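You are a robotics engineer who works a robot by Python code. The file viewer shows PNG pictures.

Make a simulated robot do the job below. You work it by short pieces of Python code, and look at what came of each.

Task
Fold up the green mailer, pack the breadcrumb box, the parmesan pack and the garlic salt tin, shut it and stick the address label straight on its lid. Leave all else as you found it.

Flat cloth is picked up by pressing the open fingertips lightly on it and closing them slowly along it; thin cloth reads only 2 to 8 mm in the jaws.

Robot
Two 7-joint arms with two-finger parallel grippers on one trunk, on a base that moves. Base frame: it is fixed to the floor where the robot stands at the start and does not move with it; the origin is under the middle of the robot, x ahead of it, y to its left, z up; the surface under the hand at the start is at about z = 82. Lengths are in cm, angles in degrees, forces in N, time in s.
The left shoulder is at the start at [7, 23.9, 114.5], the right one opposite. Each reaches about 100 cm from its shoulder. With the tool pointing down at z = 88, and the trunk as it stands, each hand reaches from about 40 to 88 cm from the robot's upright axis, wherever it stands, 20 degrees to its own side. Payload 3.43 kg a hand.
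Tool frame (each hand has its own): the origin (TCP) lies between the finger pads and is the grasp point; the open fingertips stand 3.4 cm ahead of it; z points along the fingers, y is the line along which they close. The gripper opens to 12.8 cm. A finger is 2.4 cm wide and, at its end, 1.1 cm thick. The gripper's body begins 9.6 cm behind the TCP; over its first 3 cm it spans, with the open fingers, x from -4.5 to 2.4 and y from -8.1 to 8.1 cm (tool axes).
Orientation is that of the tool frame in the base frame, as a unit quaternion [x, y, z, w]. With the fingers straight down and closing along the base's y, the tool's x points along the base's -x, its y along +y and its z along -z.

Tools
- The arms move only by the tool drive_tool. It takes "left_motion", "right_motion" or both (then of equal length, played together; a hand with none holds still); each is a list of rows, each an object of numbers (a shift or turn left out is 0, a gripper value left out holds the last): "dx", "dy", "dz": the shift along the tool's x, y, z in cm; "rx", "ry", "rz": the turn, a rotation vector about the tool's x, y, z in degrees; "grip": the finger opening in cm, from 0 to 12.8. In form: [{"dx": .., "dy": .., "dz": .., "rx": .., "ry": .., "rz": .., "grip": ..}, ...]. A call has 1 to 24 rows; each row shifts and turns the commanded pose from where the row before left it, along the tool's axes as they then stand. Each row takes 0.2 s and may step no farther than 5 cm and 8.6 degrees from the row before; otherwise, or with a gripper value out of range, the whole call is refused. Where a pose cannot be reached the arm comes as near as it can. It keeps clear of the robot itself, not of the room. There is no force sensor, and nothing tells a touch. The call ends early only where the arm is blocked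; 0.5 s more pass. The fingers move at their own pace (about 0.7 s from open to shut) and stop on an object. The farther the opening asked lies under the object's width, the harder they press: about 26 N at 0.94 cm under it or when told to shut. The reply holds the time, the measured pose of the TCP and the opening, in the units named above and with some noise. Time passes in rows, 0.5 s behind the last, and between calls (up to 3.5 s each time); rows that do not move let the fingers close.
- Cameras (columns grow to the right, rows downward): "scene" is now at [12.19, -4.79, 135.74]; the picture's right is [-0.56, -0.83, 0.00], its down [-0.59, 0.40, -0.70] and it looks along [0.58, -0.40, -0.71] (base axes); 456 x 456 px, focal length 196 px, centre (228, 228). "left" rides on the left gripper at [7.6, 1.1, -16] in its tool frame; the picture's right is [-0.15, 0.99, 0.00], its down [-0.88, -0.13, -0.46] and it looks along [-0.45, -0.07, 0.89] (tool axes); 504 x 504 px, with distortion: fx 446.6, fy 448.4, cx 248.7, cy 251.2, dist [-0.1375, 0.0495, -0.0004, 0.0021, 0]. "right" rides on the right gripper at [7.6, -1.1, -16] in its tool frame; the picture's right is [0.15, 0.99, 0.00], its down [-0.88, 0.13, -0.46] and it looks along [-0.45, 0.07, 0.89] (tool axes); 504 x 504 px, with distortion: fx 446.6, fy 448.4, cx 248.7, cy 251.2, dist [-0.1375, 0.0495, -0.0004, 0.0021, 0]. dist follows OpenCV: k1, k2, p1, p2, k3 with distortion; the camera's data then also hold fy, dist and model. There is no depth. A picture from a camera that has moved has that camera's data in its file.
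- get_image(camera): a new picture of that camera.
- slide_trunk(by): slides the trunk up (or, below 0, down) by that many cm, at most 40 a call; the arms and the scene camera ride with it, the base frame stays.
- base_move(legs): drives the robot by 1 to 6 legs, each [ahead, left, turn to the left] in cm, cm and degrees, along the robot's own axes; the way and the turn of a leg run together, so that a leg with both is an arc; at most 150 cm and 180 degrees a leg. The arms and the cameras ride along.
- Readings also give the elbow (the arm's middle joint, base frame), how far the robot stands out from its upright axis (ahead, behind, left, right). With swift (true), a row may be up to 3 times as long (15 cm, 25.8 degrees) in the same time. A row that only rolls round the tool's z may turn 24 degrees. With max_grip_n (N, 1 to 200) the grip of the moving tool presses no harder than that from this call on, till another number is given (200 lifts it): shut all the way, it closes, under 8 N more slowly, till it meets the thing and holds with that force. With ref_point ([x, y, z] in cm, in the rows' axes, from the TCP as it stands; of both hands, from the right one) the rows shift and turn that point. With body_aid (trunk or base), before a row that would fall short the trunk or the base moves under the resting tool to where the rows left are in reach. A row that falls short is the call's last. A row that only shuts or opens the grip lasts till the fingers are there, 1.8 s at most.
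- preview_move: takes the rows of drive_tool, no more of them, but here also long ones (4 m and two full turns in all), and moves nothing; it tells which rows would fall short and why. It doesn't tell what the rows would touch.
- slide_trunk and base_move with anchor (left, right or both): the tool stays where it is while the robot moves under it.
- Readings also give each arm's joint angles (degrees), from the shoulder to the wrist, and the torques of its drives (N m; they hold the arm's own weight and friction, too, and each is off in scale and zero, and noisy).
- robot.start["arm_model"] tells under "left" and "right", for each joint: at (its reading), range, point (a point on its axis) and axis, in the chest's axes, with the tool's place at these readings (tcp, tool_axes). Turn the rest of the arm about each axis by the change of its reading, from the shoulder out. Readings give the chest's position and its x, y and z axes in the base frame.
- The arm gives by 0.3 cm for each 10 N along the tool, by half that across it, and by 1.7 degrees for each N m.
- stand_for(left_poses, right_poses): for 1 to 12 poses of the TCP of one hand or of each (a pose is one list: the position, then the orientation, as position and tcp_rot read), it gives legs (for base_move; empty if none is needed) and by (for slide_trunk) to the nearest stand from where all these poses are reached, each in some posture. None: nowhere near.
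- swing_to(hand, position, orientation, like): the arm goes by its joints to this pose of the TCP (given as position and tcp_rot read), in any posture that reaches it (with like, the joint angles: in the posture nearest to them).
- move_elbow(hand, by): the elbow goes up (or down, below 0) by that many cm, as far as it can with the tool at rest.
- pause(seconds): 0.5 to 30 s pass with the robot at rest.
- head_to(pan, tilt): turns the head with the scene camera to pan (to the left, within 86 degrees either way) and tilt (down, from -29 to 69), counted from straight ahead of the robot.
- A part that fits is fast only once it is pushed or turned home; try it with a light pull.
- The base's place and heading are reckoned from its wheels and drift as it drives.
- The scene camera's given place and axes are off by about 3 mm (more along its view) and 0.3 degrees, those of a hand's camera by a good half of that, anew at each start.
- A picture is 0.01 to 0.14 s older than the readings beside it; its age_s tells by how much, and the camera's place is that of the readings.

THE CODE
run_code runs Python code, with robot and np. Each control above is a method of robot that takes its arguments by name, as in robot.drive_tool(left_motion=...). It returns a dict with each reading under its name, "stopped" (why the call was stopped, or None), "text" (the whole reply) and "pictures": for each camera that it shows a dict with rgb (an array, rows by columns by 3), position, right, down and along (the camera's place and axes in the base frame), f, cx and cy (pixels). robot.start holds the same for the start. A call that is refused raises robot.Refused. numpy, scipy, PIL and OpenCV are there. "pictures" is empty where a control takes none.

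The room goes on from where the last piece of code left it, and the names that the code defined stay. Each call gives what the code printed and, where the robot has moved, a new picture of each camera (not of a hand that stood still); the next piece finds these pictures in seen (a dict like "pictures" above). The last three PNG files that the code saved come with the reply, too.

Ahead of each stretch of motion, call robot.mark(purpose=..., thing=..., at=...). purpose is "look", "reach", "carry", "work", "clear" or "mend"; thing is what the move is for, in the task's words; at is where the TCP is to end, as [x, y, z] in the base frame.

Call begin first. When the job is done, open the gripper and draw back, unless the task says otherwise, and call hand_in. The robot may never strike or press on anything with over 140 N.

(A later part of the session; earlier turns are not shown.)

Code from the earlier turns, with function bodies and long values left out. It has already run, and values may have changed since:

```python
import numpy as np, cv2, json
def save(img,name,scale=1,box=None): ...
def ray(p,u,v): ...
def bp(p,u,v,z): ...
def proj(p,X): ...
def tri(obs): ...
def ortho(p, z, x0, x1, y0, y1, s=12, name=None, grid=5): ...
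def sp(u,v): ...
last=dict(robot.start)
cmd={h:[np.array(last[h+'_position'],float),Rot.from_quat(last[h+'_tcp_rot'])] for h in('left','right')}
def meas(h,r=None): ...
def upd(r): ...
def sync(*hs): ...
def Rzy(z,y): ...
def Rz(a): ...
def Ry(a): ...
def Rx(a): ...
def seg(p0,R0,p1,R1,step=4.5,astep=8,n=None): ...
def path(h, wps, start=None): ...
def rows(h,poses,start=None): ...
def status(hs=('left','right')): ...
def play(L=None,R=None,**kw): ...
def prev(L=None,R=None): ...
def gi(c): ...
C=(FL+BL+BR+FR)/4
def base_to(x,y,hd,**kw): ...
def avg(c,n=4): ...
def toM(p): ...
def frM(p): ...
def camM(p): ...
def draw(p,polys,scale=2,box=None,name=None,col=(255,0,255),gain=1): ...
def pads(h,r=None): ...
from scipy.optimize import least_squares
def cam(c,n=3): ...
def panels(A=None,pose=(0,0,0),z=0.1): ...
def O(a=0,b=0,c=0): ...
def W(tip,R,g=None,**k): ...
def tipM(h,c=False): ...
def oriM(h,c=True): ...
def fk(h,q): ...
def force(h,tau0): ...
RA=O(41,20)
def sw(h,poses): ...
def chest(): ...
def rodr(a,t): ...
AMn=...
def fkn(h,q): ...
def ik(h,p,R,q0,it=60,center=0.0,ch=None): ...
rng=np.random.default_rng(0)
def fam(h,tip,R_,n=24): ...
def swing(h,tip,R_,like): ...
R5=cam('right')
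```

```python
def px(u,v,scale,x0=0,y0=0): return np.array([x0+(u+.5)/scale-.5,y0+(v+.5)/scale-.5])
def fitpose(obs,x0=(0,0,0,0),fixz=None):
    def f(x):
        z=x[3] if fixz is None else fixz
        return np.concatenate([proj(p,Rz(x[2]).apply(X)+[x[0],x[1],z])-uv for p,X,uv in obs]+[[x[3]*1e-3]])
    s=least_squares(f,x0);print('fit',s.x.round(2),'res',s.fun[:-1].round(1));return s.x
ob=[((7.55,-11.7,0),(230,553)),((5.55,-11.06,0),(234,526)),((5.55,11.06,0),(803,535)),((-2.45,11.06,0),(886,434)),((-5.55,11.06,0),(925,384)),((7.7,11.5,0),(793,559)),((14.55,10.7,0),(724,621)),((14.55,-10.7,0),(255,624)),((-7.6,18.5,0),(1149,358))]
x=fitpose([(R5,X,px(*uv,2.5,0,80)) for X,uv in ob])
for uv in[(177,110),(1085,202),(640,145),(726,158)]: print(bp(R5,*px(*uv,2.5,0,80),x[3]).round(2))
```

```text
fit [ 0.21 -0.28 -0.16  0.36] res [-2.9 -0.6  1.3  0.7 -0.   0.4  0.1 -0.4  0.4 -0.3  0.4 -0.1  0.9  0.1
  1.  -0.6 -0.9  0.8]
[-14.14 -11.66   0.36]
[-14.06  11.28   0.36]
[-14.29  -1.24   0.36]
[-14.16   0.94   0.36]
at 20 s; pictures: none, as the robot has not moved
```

```python
robot.mark(purpose='reach',thing='back wall of the green mailer',at=list(map(float,W([10.5,1,0.3],O())['p'])))
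try: r=swing('left',[10.5,1,8],O(),[80,5,-91,48,80,-79,48])
except robot.Refused as e: print('refused',e)
L5=cam('left')
draw(L5,panels(pose=(0.2,-0.28,-0.2),z=0.36).values(),2.5,(0,0,504,390),'a.png',gain=1.5)
```

```text
ik [ 81.   6. -90.  57.  83. -85.  51.] 0.0 [-13.  25.  38.]
None 27.8
left p [ 53.55 -54.5   92.91] err [-0.1  -0.07  0.01] aerr [0.3 0.2 0. ] g 12.78 q [80.4, 6.5, -87.1, 58.7, 80.7, -86.7, 52.3] tau [29.62, -0.68, 9.93, 1.1, 0.11, -0.09, 0.04] elb [37.19, -24.96, 119.47]
at 28 s; pictures: scene, left, a.png
```

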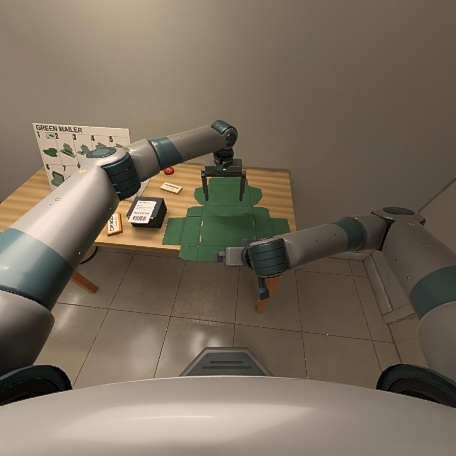

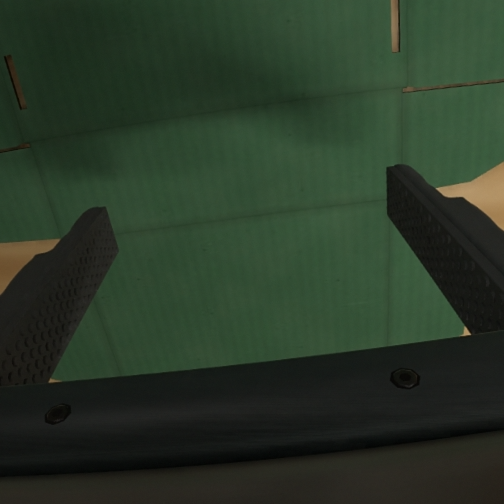

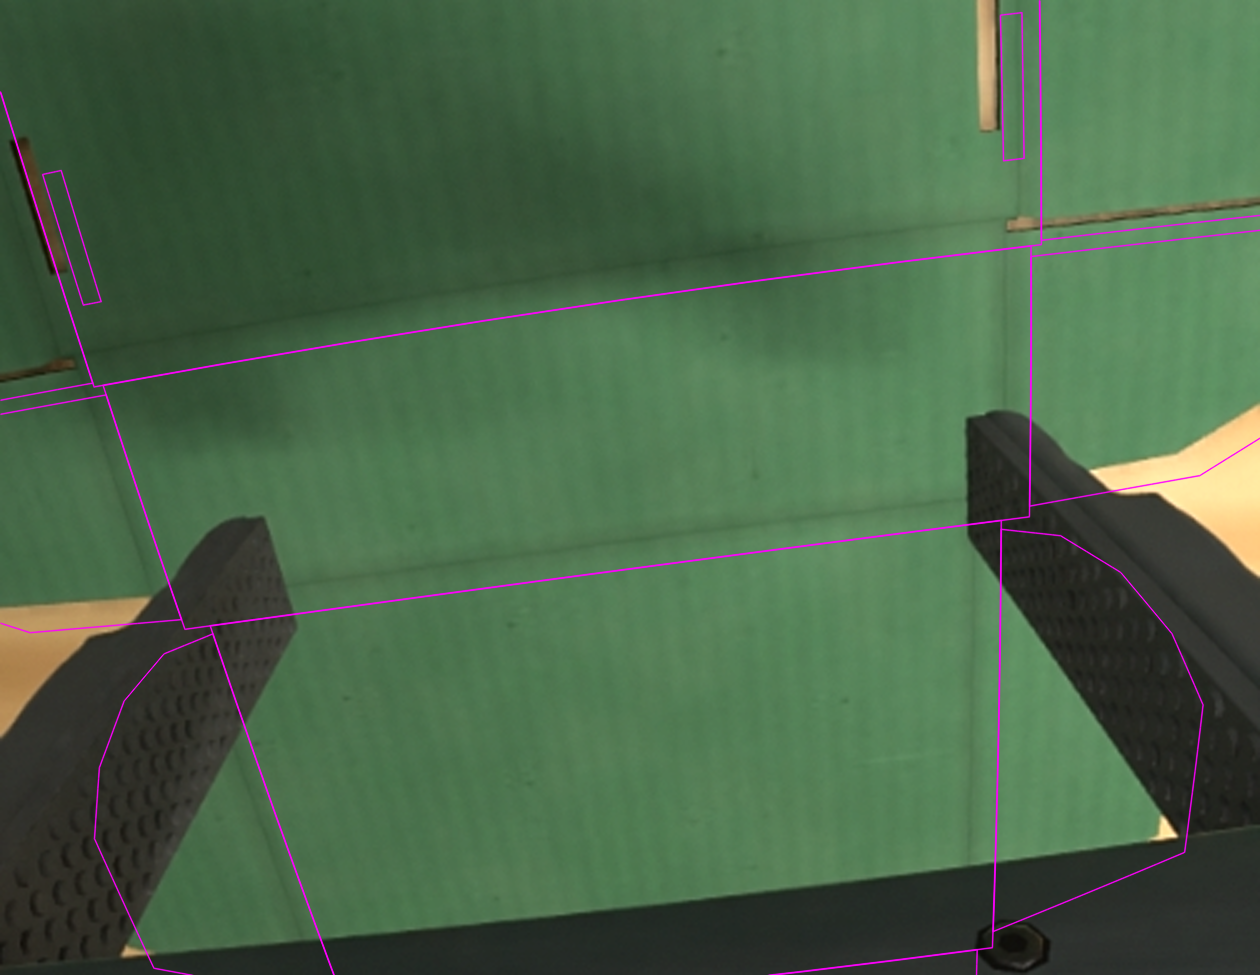

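```python
ob=[((5.55,11.06,0),(991,131)),((5.55,-11.06,0),(58,273)),((2.45,-11.06,0),(18,139)),((7.55,11.7,0),(1021,219)),((14.2,16,0),(1178,453))][:4]
x=fitpose([(L5,X,px(*uv,2.5)) for X,uv in ob])
ortho(L5,x[3],0,26,-16,16,30,'a.png')
```

```text
fit [-0.56 -0.76 -0.65  0.5 ] res [ 0.4  0.2  0.2 -0.  -0.2  0.  -0.4 -0.2]
at 28 s; pictures: a.png
```

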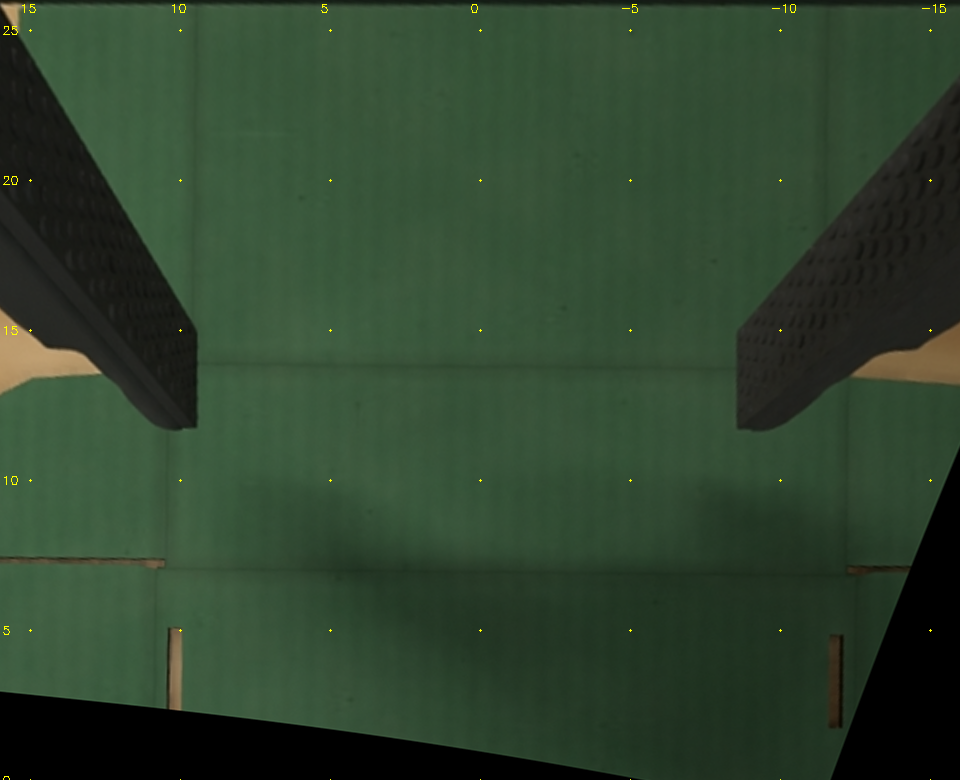

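```python
tau0=np.array(last['left_joint torques'])
L=path('left',[W([9.8,0,1.5],O(),11,n=4),W([9.8,0,0.2],O(),n=3)])
R=path('right',[W([-17.8,-4.5,0.5],O(38,18),0,n=3),W([-17.2,-5,-2.8],RA,n=2),W([-13.6,-5,-3.1],RA,n=2)])
prev(L,R)
r=play(L,R);print(tipM('left'),tipM('right'),force('left',tau0))
```

```text
every row is in reach
left p [ 52.9  -55.09  85.74] err [0.18 0.13 0.64] aerr [ 0.   0.2 -0.1] g 10.98 q [74.5, 3.9, -88.0, 53.4, 77.0, -81.5, 50.2] tau [21.23, -0.57, 5.7, 0.62, -0.14, 0.64, 0.17] elb [35.68, -26.21, 114.95]
right p [ 26.41 -54.68  80.86] err [-0.08 -0.04  0.05] aerr [-0.  -0.1 -0.2] g 0.0 q [52.7, 37.0, -104.7, 129.5, -1.7, -71.5, 102.4] tau [22.3, 2.77, 6.25, 4.21, -1.05, 0.54, 0.22] elb [4.77, -91.58, 104.05]
[9.93207717 0.16998076 0.84002717] [-13.66090698  -5.0631054   -3.04716501] [  2.4  -1.6 -15.1]
at 30 s; pictures: scene, right, left
```

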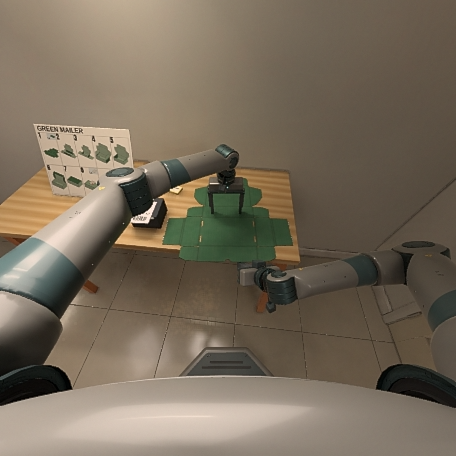

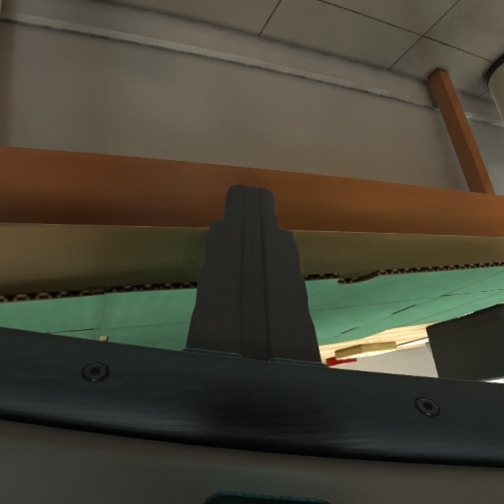

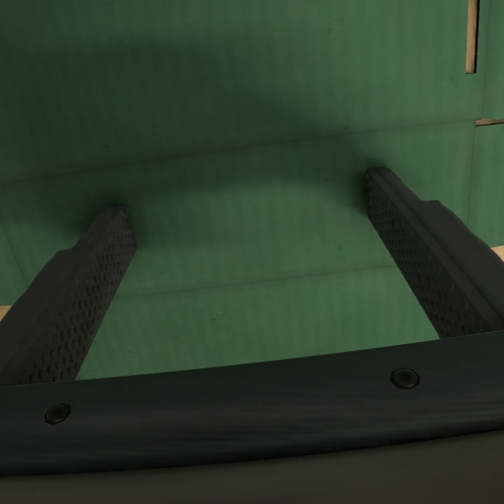

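```python
L6=cam('left');ortho(L6,0.84,0,20,-13,13,36,'a.png',grid=1)
def lift(th,s=2.7):
    t=np.radians(th);E=np.array([7.3-21.6*np.cos(t),-5,0.5+21.6*np.sin(t)]);a=np.radians(41)
    return E+s*np.array([np.sin(a),0,-np.cos(a)])+1.2*np.array([-np.cos(a),0,-np.sin(a)])
R=path('right',[W(lift(th),RA,n=1) for th in(0,3,8,14,20,26,32,38,44,50,55,58)])
print(lift(0),lift(58),sw('right',R));pr=prev(None,R)
if 'every row' in pr['text']:
    robot.mark(purpose='work',thing='back crease of the green mailer',at=list(map(float,R[-1][0])))
    r=play(None,R)
    S=cam('scene');draw(S,[],6,(140,130,310,290),'b.png')
```

```text
[-13.43429212  -5.          -2.3249867 ] [-3.28054823 -5.         15.99285218] [39. 38. 37. 36. 35. 35. 35. 35. 36. 36. 37. 38.]
every row is in reach
right p [ 36.33 -57.32  99.86] err [-0.14 -0.03 -0.04] aerr [0.  0.1 0. ] g 0.0 q [76.4, 38.4, -92.1, 132.6, 32.7, -72.6, 93.9] tau [29.02, 1.6, 9.5, 1.38, -1.54, 0.61, 0.15] elb [10.7, -93.77, 118.0]
at 33 s; pictures: scene, right, a.png, b.png
```

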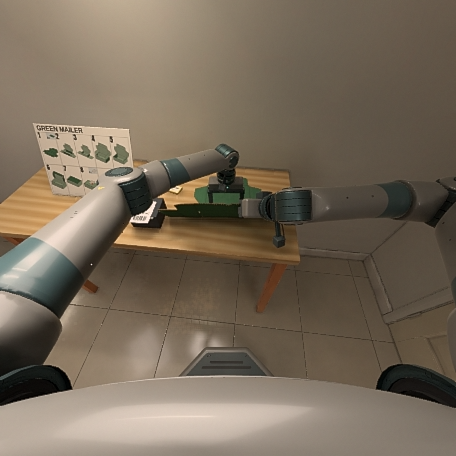

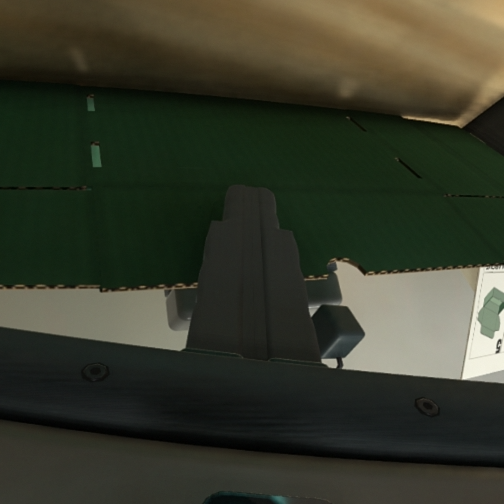

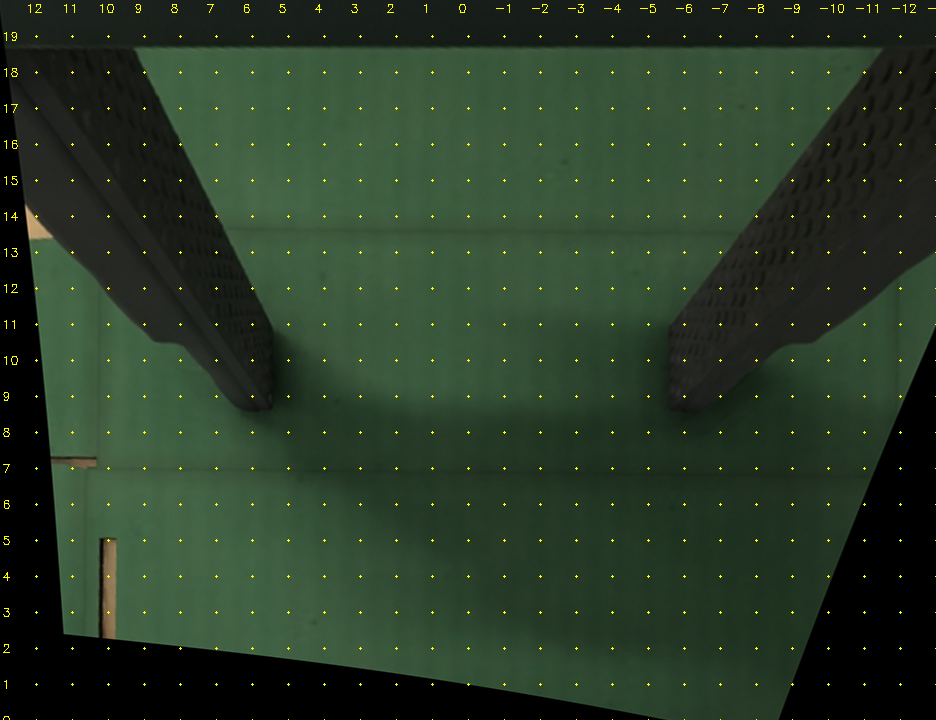

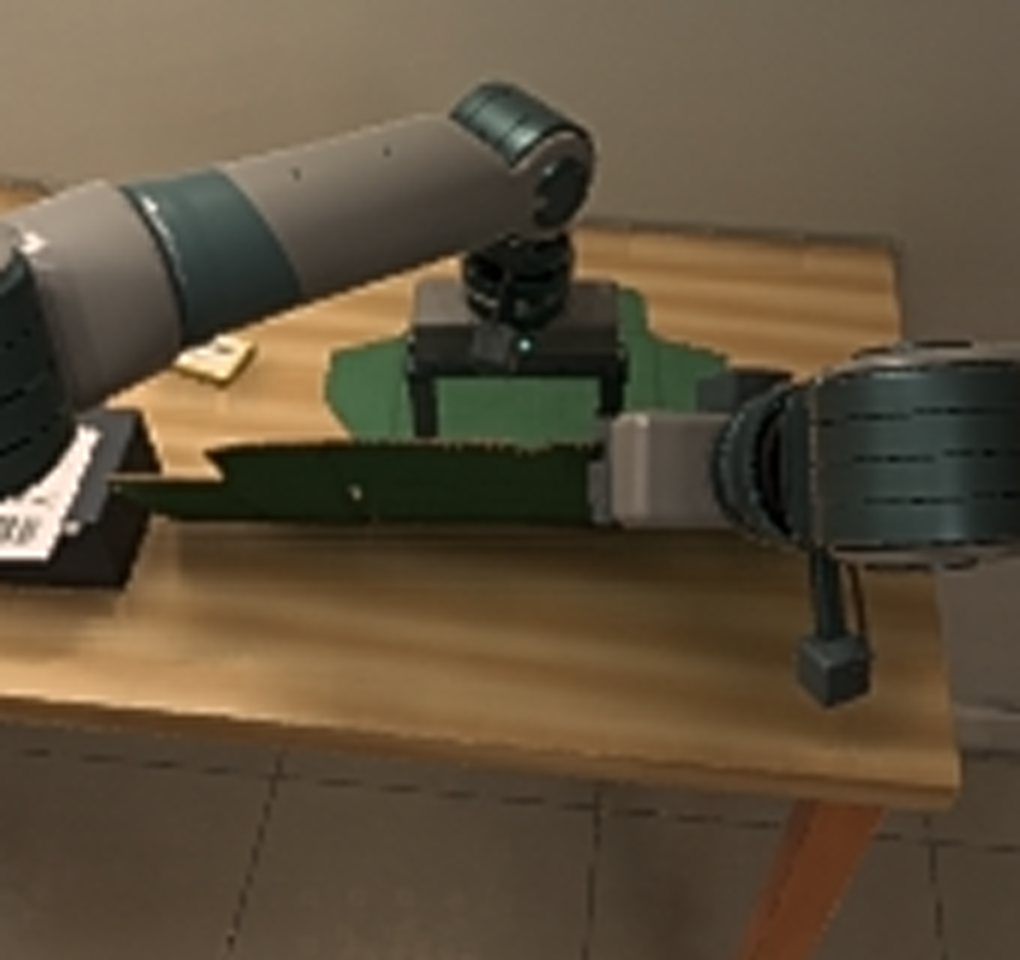

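```python
MO=np.array([C[0],C[1],82.05]);SC=0.976
_panels=panels
def panels(A=None,pose=(0,0,0),z=0.14,T=None):
    out={}
    for k,v in _panels(A,(0,0,0),0).items():
        v=v*SC
        if T is not None: v=T(v)
        out[k]=Rz(pose[2]).apply(v)+[pose[0],pose[1],z]
    return out
def Vt(th): return lambda v:Ry(th).apply(v-[7.37,0,0])+[7.37,0,0]
R6=cam('right');PR=(-0.3,-0.4,-0.3)
draw(R6,panels(dict(B=56,F=5),PR,T=Vt(56)).values(),2,None,'a.png',gain=1.5)
R=path('right',[W(lift(th)-[0,0,.55],RA,n=1) for th in(50,42,34,26,18,10,4,0)])
r=play(None,R)
R7=cam('right');S=cam('scene')
draw(R7,[],2,None,'c.png',gain=1.5)
draw(S,[],6,(140,130,310,290),'b.png')
```

```text
right p [ 26.63 -54.64  81.5 ] err [-0.02  0.05 -0.09] aerr [-0.  -0.1 -0.2] g 0.0 q [52.8, 37.1, -103.7, 130.2, -0.8, -72.1, 101.6] tau [21.86, 2.68, 6.26, 3.87, -1.13, 0.6, 0.2] elb [4.5, -91.45, 104.32]
at 36 s; pictures: scene, right, a.png, c.png, b.png
```

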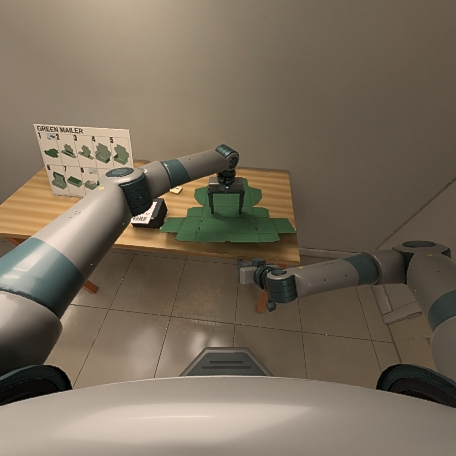

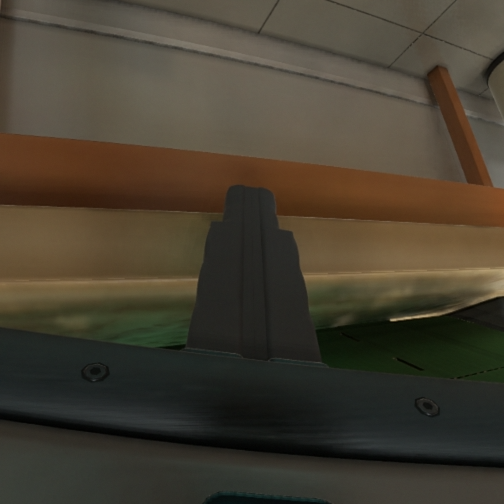

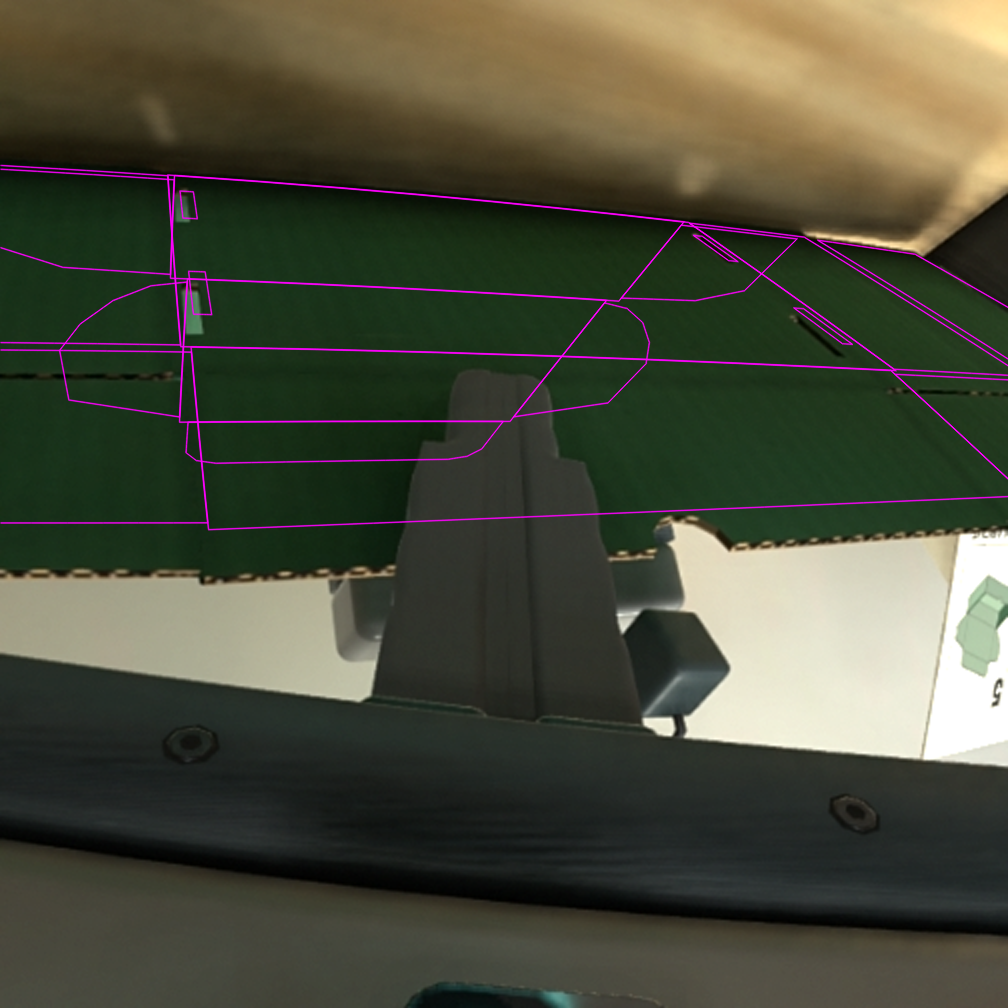

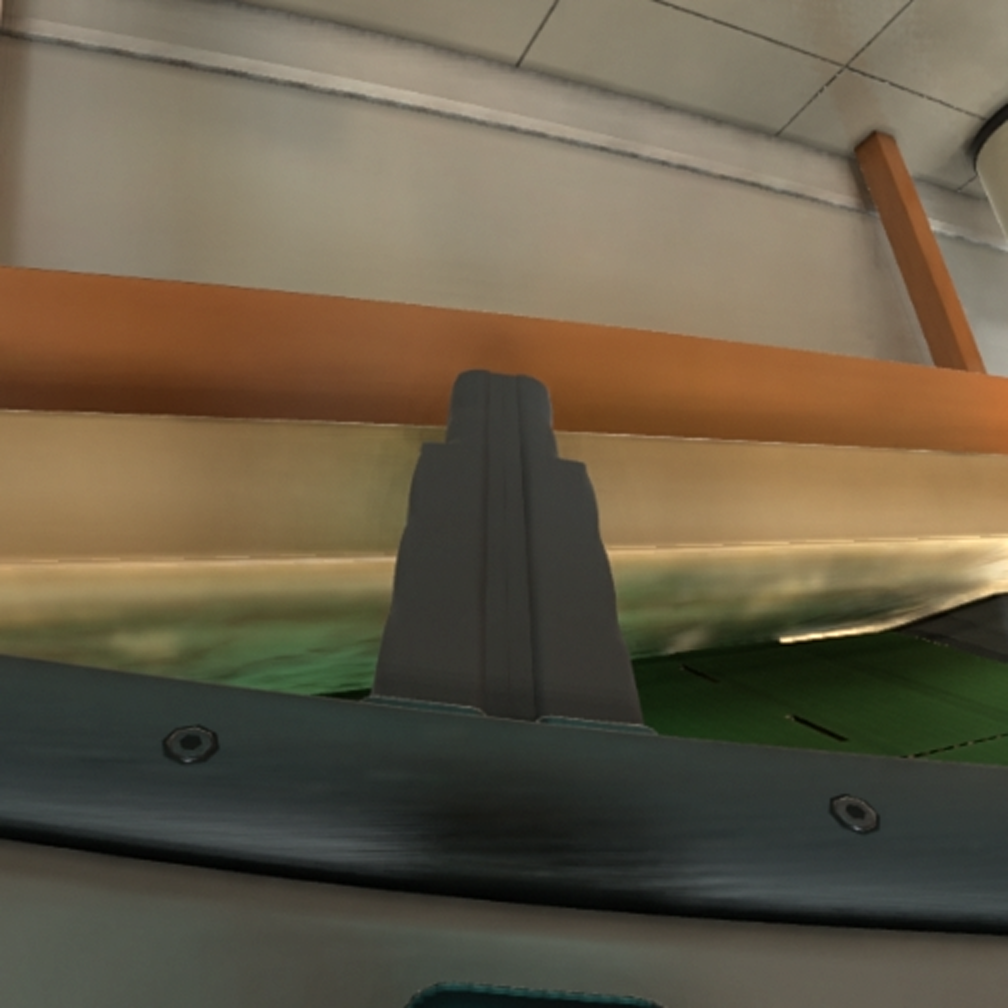

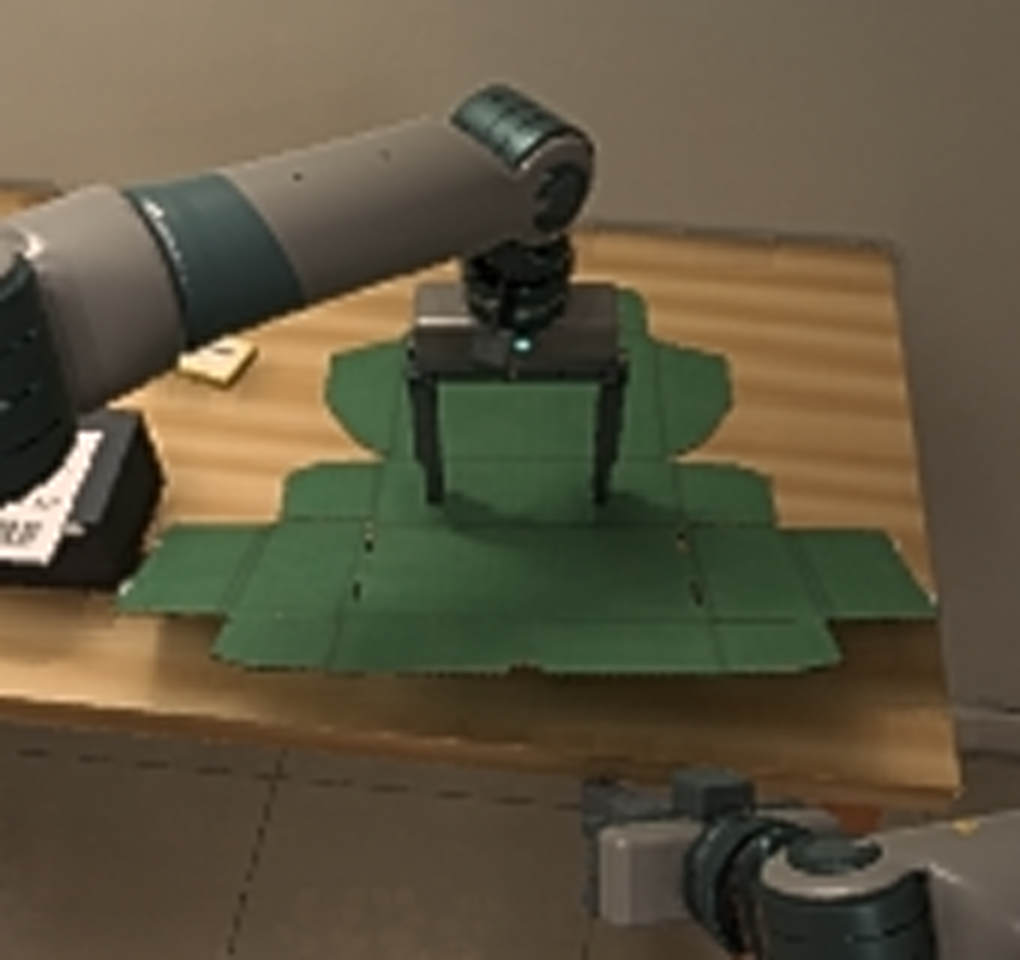

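```python
def fitang(p,obs,keys,x0,pose,A=None,fitp=False,T=None):
    # obs: (panel,vertex index,uv)
    def f(x):
        AA=dict(A or {});AA.update(zip(keys,x));ps=np.array(pose,float)
        if fitp: ps=ps+x[len(keys):]
        P=panels(AA,ps,T=T(AA) if T else None)
        return np.concatenate([proj(o[3] if len(o)>3 else p,P[o[0]][o[1]])-o[2] for o in obs])
    s=least_squares(f,list(x0)+([0,0,0] if fitp else []))
    print(dict(zip(keys,s.x.round(1))),(np.array(pose)+s.x[len(keys):]).round(2) if fitp else '','res',s.fun.round(1));return s.x
TV=lambda A:Vt(A['B'])
fitang(R6,[('floor',0,px(180,377,2)),('floor',1,px(888,391,2)),('F',1,px(203,582,2))],['B','F'],[56,5],PR,T=TV)
b=lambda u,v:px(u,v,6,140,130)
PS=(-0.6,0.2,-0.6)
fitang(S,[('F',1,b(331,667)),('F',2,b(722,670)),('floor',0,b(716,621)),('floor',1,b(346,618)),('iR',1,b(936,618)),('iL',1,b(117,610)),('floor',2,b(371,521)),('floor',3,b(683,523))][2:]+[('F',2,b(331,667)),('F',1,b(722,670))],['B','F'],[30,0],PS,T=TV,fitp=True)
```

```text
{'B': np.float64(59.2), 'F': np.float64(6.6)}  res [ 0.  -0.5 -1.3 -0.   2.2  0.1]
{'B': np.float64(25.2), 'F': np.float64(3.0)} [-0.29  0.11 -0.47] res [-0.7 -0.2 -0.5 -0.1 -0.2 -0.2  0.8  0.3  0.4  0.2  0.4  0.2 -0.2  0.1
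  0.2 -0. ]
at 36 s; pictures: none, as the robot has not moved
```

```python
robot.mark(purpose='work',thing='floor of the green mailer (hold down)',at=list(map(float,W([0.2,0,-0.15],O())['p'])))
R=path('right',[W([-14.5,-7,-3.8],RA,n=3)])
L=path('left',[W([9.3,0,3.5],O(),n=2),W([5,0,5.2],O(),8,n=2),W([0.6,0,5.2],O(),n=2),W([0.2,0,1.2],O(),n=4),W([0.2,0,-0.15],O(),n=3)])
r=play(L,R);print(tipM('left'),force('left',tau0))
S=cam('scene');draw(S,panels(dict(B=22),(-0.29,0.11,-0.47)).values(),6,(140,130,310,290),'b.png')
```

```text
left p [ 43.42 -52.69  85.65] err [-0.02  0.07  0.35] aerr [-0.  -0.1  0. ] g 7.96 q [73.0, 12.9, -90.1, 81.6, 73.8, -83.6, 69.6] tau [21.78, -0.2, 9.53, 1.55, 0.02, 0.03, 0.1] elb [36.73, -19.59, 114.1]
right p [ 25.09 -56.33  80.7 ] err [-0.02  0.02  0.04] aerr [-0.  -0.1 -0.2] g 0.0 q [52.1, 40.1, -105.3, 131.4, -3.4, -70.6, 102.4] tau [20.61, 3.4, 5.12, 4.65, -1.1, 0.61, 0.26] elb [2.99, -92.98, 104.23]
[0.17382975 0.06327908 0.2000068 ] [ 0.1 -0.8 -8.3]
at 38 s; pictures: scene, right, left, b.png
```

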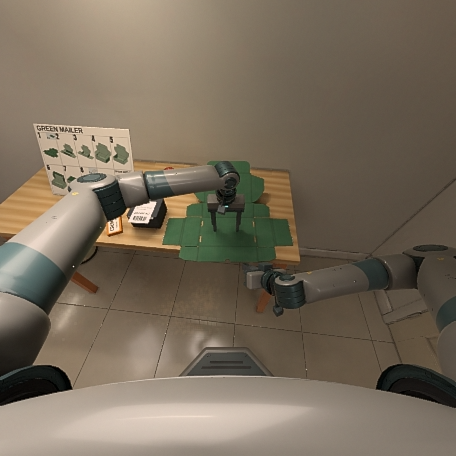

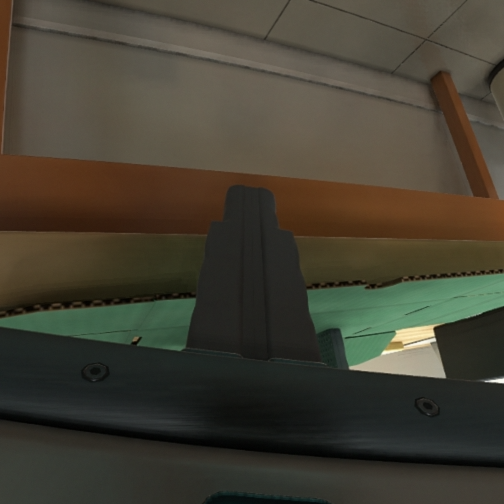

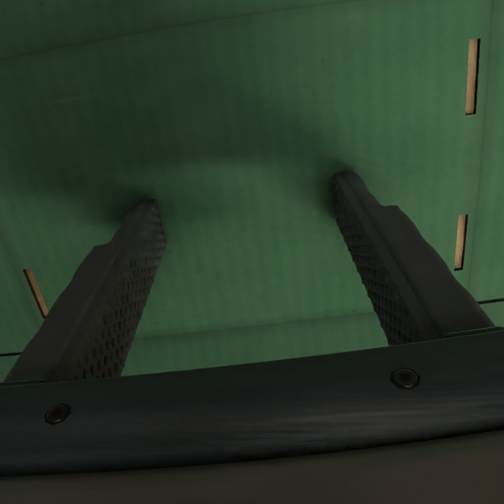

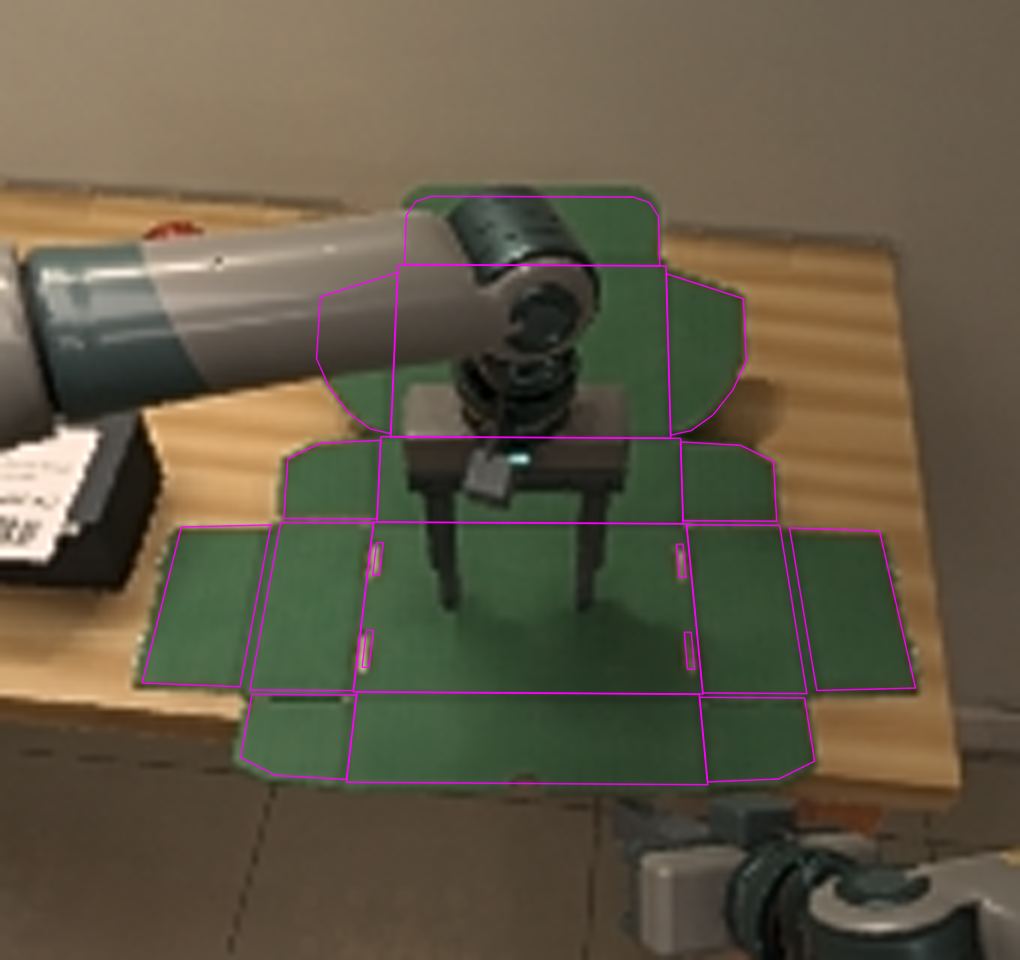

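```python
L7=cam('left')
x=fitpose([(L7,np.array(X)*SC,np.array(uv)) for X,uv in[((-5.55,11.06,0),(474.5,39)),((-2.45,11.06,0),(470.5,114)),((2.45,11.06,0),(463,214.5)),((5.55,11.06,0),(458.5,269.5)),((2.45,-11.06,0),(27,269))]])
def fw(th,y=-7,xh=-7.65,a=41):
    t=np.radians(th);a_=np.radians(a);zt=np.array([np.sin(a_),0,-np.cos(a_)]);xt=np.array([-np.cos(a_),0,-np.sin(a_)])
    d=np.array([-np.cos(t),0,np.sin(t)]);n=np.array([-np.sin(t),0,-np.cos(t)]);H=np.array([xh,y,0.14])
    if th<=90-a: return H+6.64*d+0.14*n+2.3*zt+1.2*xt
    return H+4.5*d+(0.14+0.35*min(1,(th-90+a)/60))*n+1.2*xt
R=path('right',[W(fw(th),RA,n=1) for th in(0,12,25,38,50,65,80,95,108,118,125)])
print(fw(0),fw(125),sw('right',R));pr=prev(None,R)
if 'every row' in pr['text']:
    robot.mark(purpose='work',thing='front wall of the green mailer',at=list(map(float,R[-1][0])))
    r=play(None,R)
    R8=cam('right');draw(R8,[v for k,v in panels(dict(B=24,F=125),PR).items() if k in('F','eFL','eFR','floor')],2,None,'a.png',gain=1.5)
    S=cam('scene');draw(S,[],6,(140,130,310,290),'b.png')
```

```text
fit [-0.7  -0.66 -0.66  0.19] res [-0.  -0.7 -0.1 -0.8  0.   0.9 -0.5  1.   0.7 -0.2]
[-13.68671573  -7.          -2.52310287] [-6.37594203 -7.          3.31996582] [38. 37. 37. 36. 36. 36. 37. 38. 39. 39. 40.]
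every row is in reach
right p [ 32.7  -58.44  87.68] err [-0.26 -0.01 -0.1 ] aerr [0.  0.4 0. ] g 0.0 q [63.6, 40.7, -99.9, 129.3, 13.7, -66.3, 97.1] tau [27.89, 2.38, 9.86, 2.25, -2.19, 0.6, 0.2] elb [6.38, -93.98, 110.76]
at 41 s; pictures: scene, right, a.png, b.png
```

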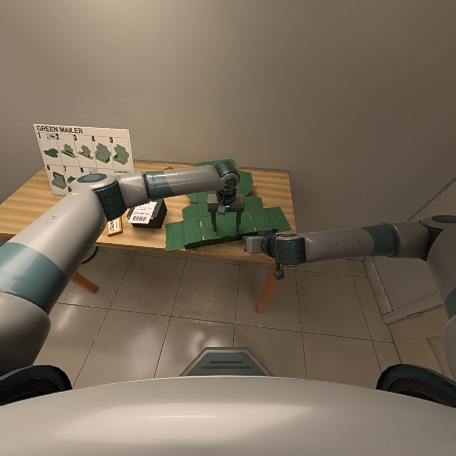

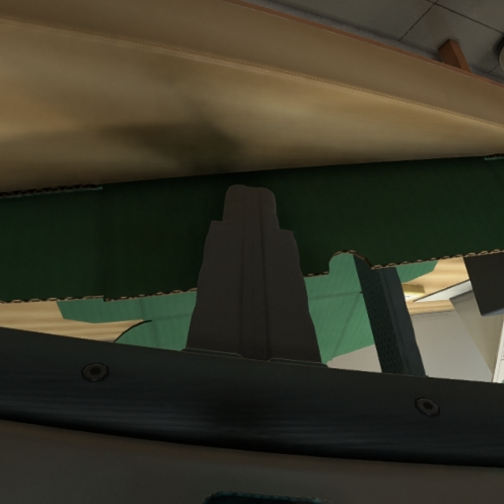

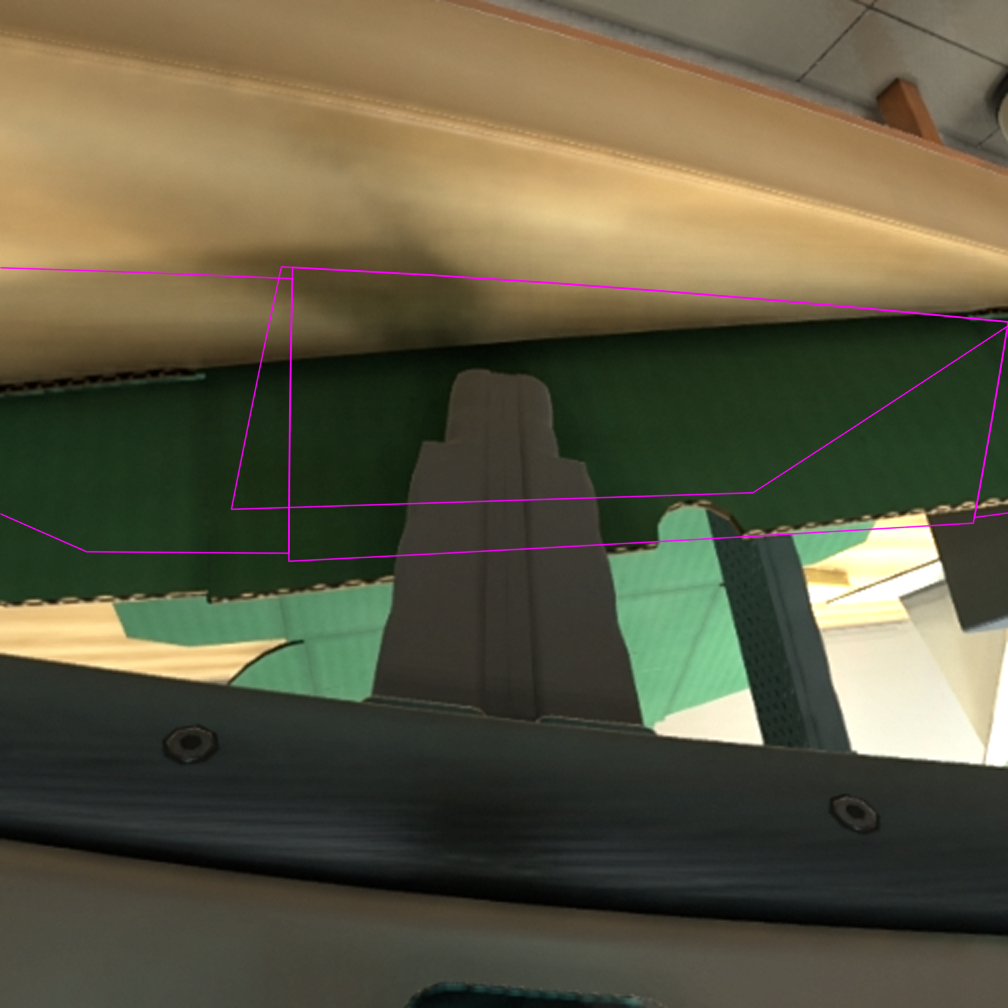

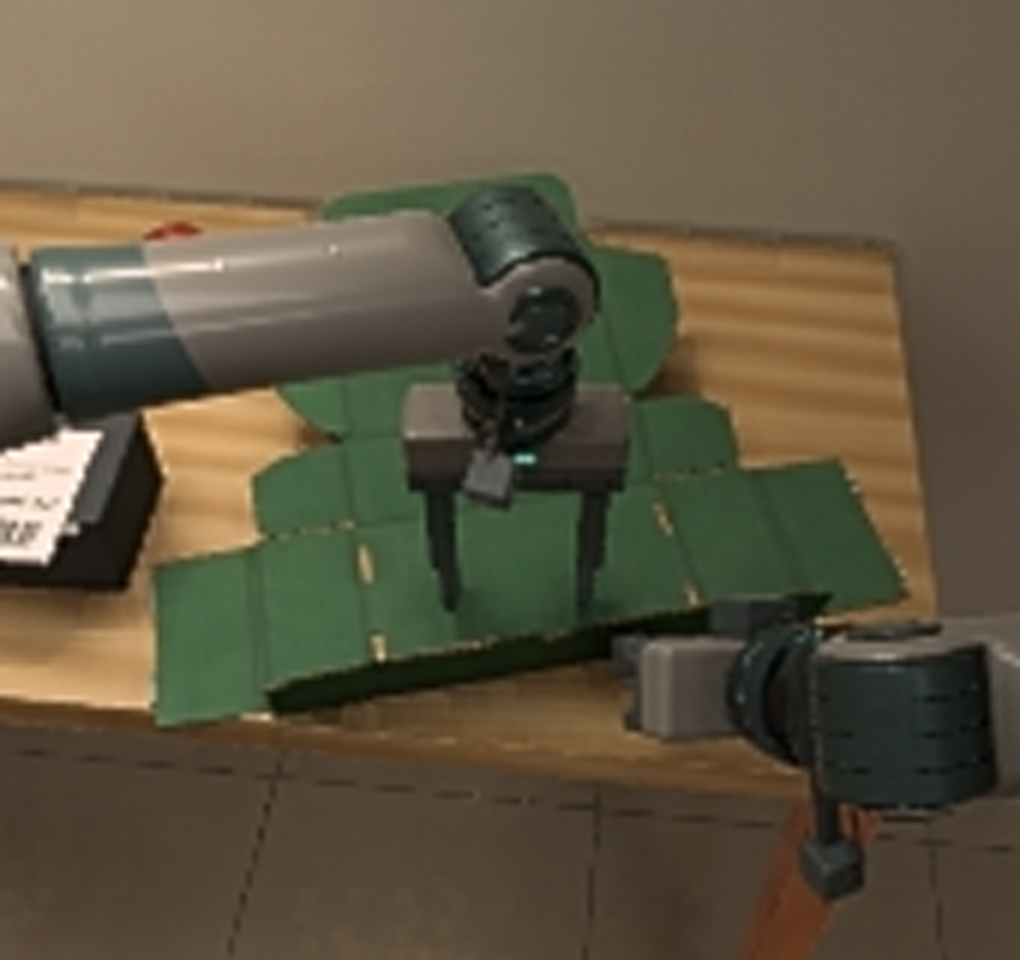

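```python
L8=cam('left')
x=fitang(S,[('iL',1,b(157,724)),('iL',2,b(157,569)),('iR',1,b(906,595)),('iR',2,b(839,459)),('floor',2,b(350,523))],[],[],(2,0,12),fitp=True)
PS=np.array((2,0,12))+x
fitang(R8,[('floor',0,px(203,368,2)),('F',1,px(208,603,2)),('floor',1,px(970,314,2))],['F'],[100],PS,fitp=True)
draw(L8,[],2,None,'a.png',gain=1.5)
```

```text
{} [ 1.77  0.23 11.7 ] res [ 0.5  0.1  0.1 -0.8 -0.4  0.3 -0.8  0.   0.4  0.8]
{'F': np.float64(77.5)} [ 1.78 -0.69 11.61] res [-2.6  0.9  1.6 -0.6  1.1  0.9]
at 41 s; pictures: a.png
```

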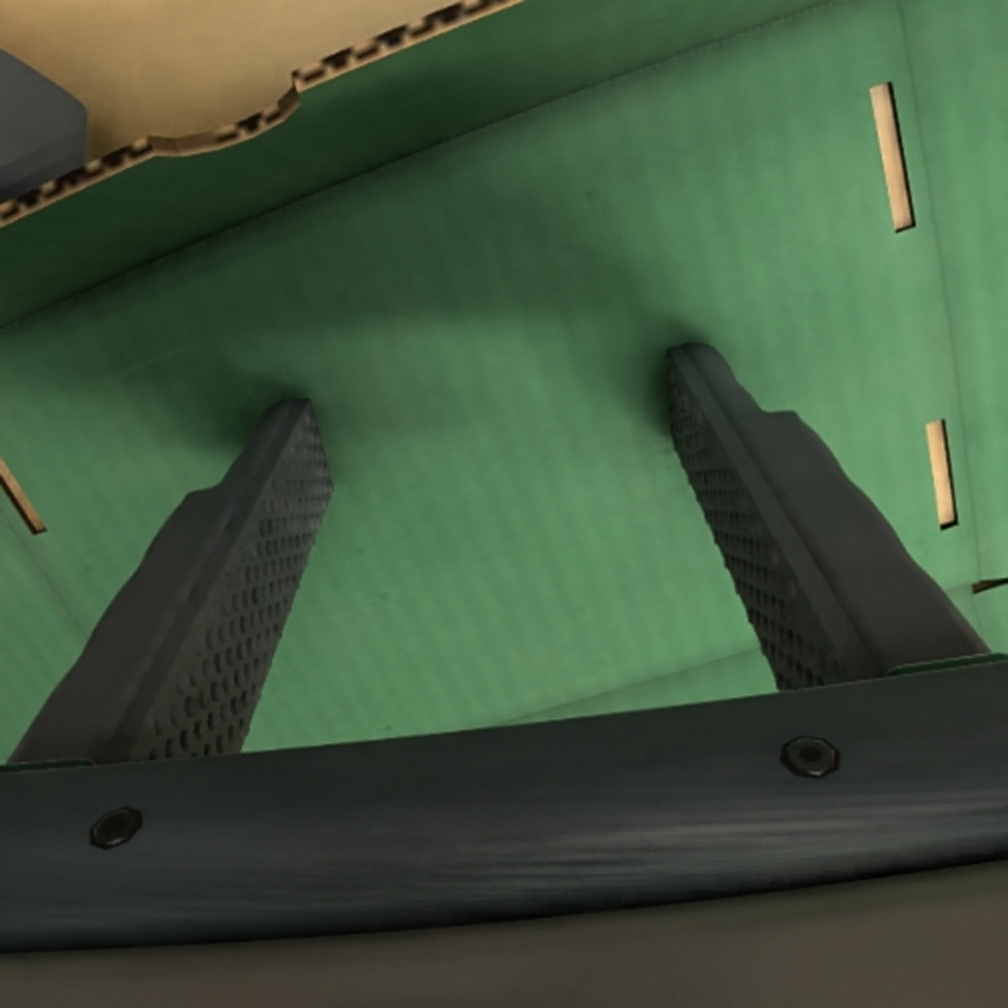

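```python
x=fitpose([(L8,np.array(X)*SC,px(*uv,2)) for X,uv in[((-5.55,11.06,0),(881,84)),((-2.45,11.06,0),(905,231)),((2.45,11.06,0),(935,421)),((5.55,11.06,0),(949,527)),((5.55,-11.06,0),(40,532))]],x0=(1,0,11,0))
PL=x[:3]
def BW(pose,tip,R_,g=None,**k): return W(Rz(pose[2]).apply(np.array(tip,float))+[pose[0],pose[1],0],Rz(pose[2])*R_,g,**k)
robot.mark(purpose='mend',thing='green mailer (slewed under the hold)',at=list(map(float,BW(PL,[0.8,0,-0.3],O())['p'])))
R=path('right',[W([-11,-7.5,2.8],RA,n=2),W([-17.8,-8,0.3],RA,n=4)])
L=path('left',[dict(n=2),W([0.2,0,1.0],O(),n=1),BW(PL,[0.8,0,1.0],O(),12.5,n=3),BW(PL,[0.8,0,-0.4],O(),n=2)])
prev(L,R);r=play(L,R);print(force('left',tau0))
TG=np.array([-5.0,-6.0,-0.6])
L=path('left',[BW(TG,[0.8,0,-0.4],O(),n=8)])
r=play(L);print(force('left',tau0))
S=cam('scene');draw(S,panels(dict(B=24,F=45),TG+[.4,.8,.2]).values(),6,(140,130,310,290),'b.png')
```

```text
fit [-1.45 -0.82 -4.82 -0.5 ] res [ 28.9  -6.7   8.3  -7.2 -20.   -2.2 -35.1  -0.7  12.1  17.9]
every row is in reach
left p [ 42.35 -53.32  85.57] err [-0.04  0.07  0.52] aerr [ 0.   0.  -0.1] g 12.48 q [72.7, 12.1, -90.4, 82.1, 73.6, -83.7, 66.2] tau [20.34, -0.06, 7.71, 0.89, 0.01, -0.04, 0.05] elb [36.69, -20.3, 114.22]
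right p [ 21.64 -56.25  84.74] err [-0.02  0.22 -0.02] aerr [-0.   0.  -0.1] g 0.0 q [52.3, 42.0, -105.4, 140.3, -3.4, -77.6, 101.7] tau [19.76, 4.72, 4.7, 3.94, -0.96, 0.54, 0.16] elb [2.27, -93.85, 105.07]
[  0.1  -0.5 -12.1]
left p [ 37.86 -57.34  85.67] err [0.22 0.1  0.62] aerr [-0.  -0.2  0. ] g 12.48 q [72.5, 7.5, -91.1, 84.4, 72.5, -84.9, 77.3] tau [18.22, -3.15, 7.86, 3.11, 1.05, 0.87, 0.19] elb [35.71, -23.77, 113.48]
[ -3.1  -4.7 -13.3]
at 45 s; pictures: scene, right, left, b.png
```

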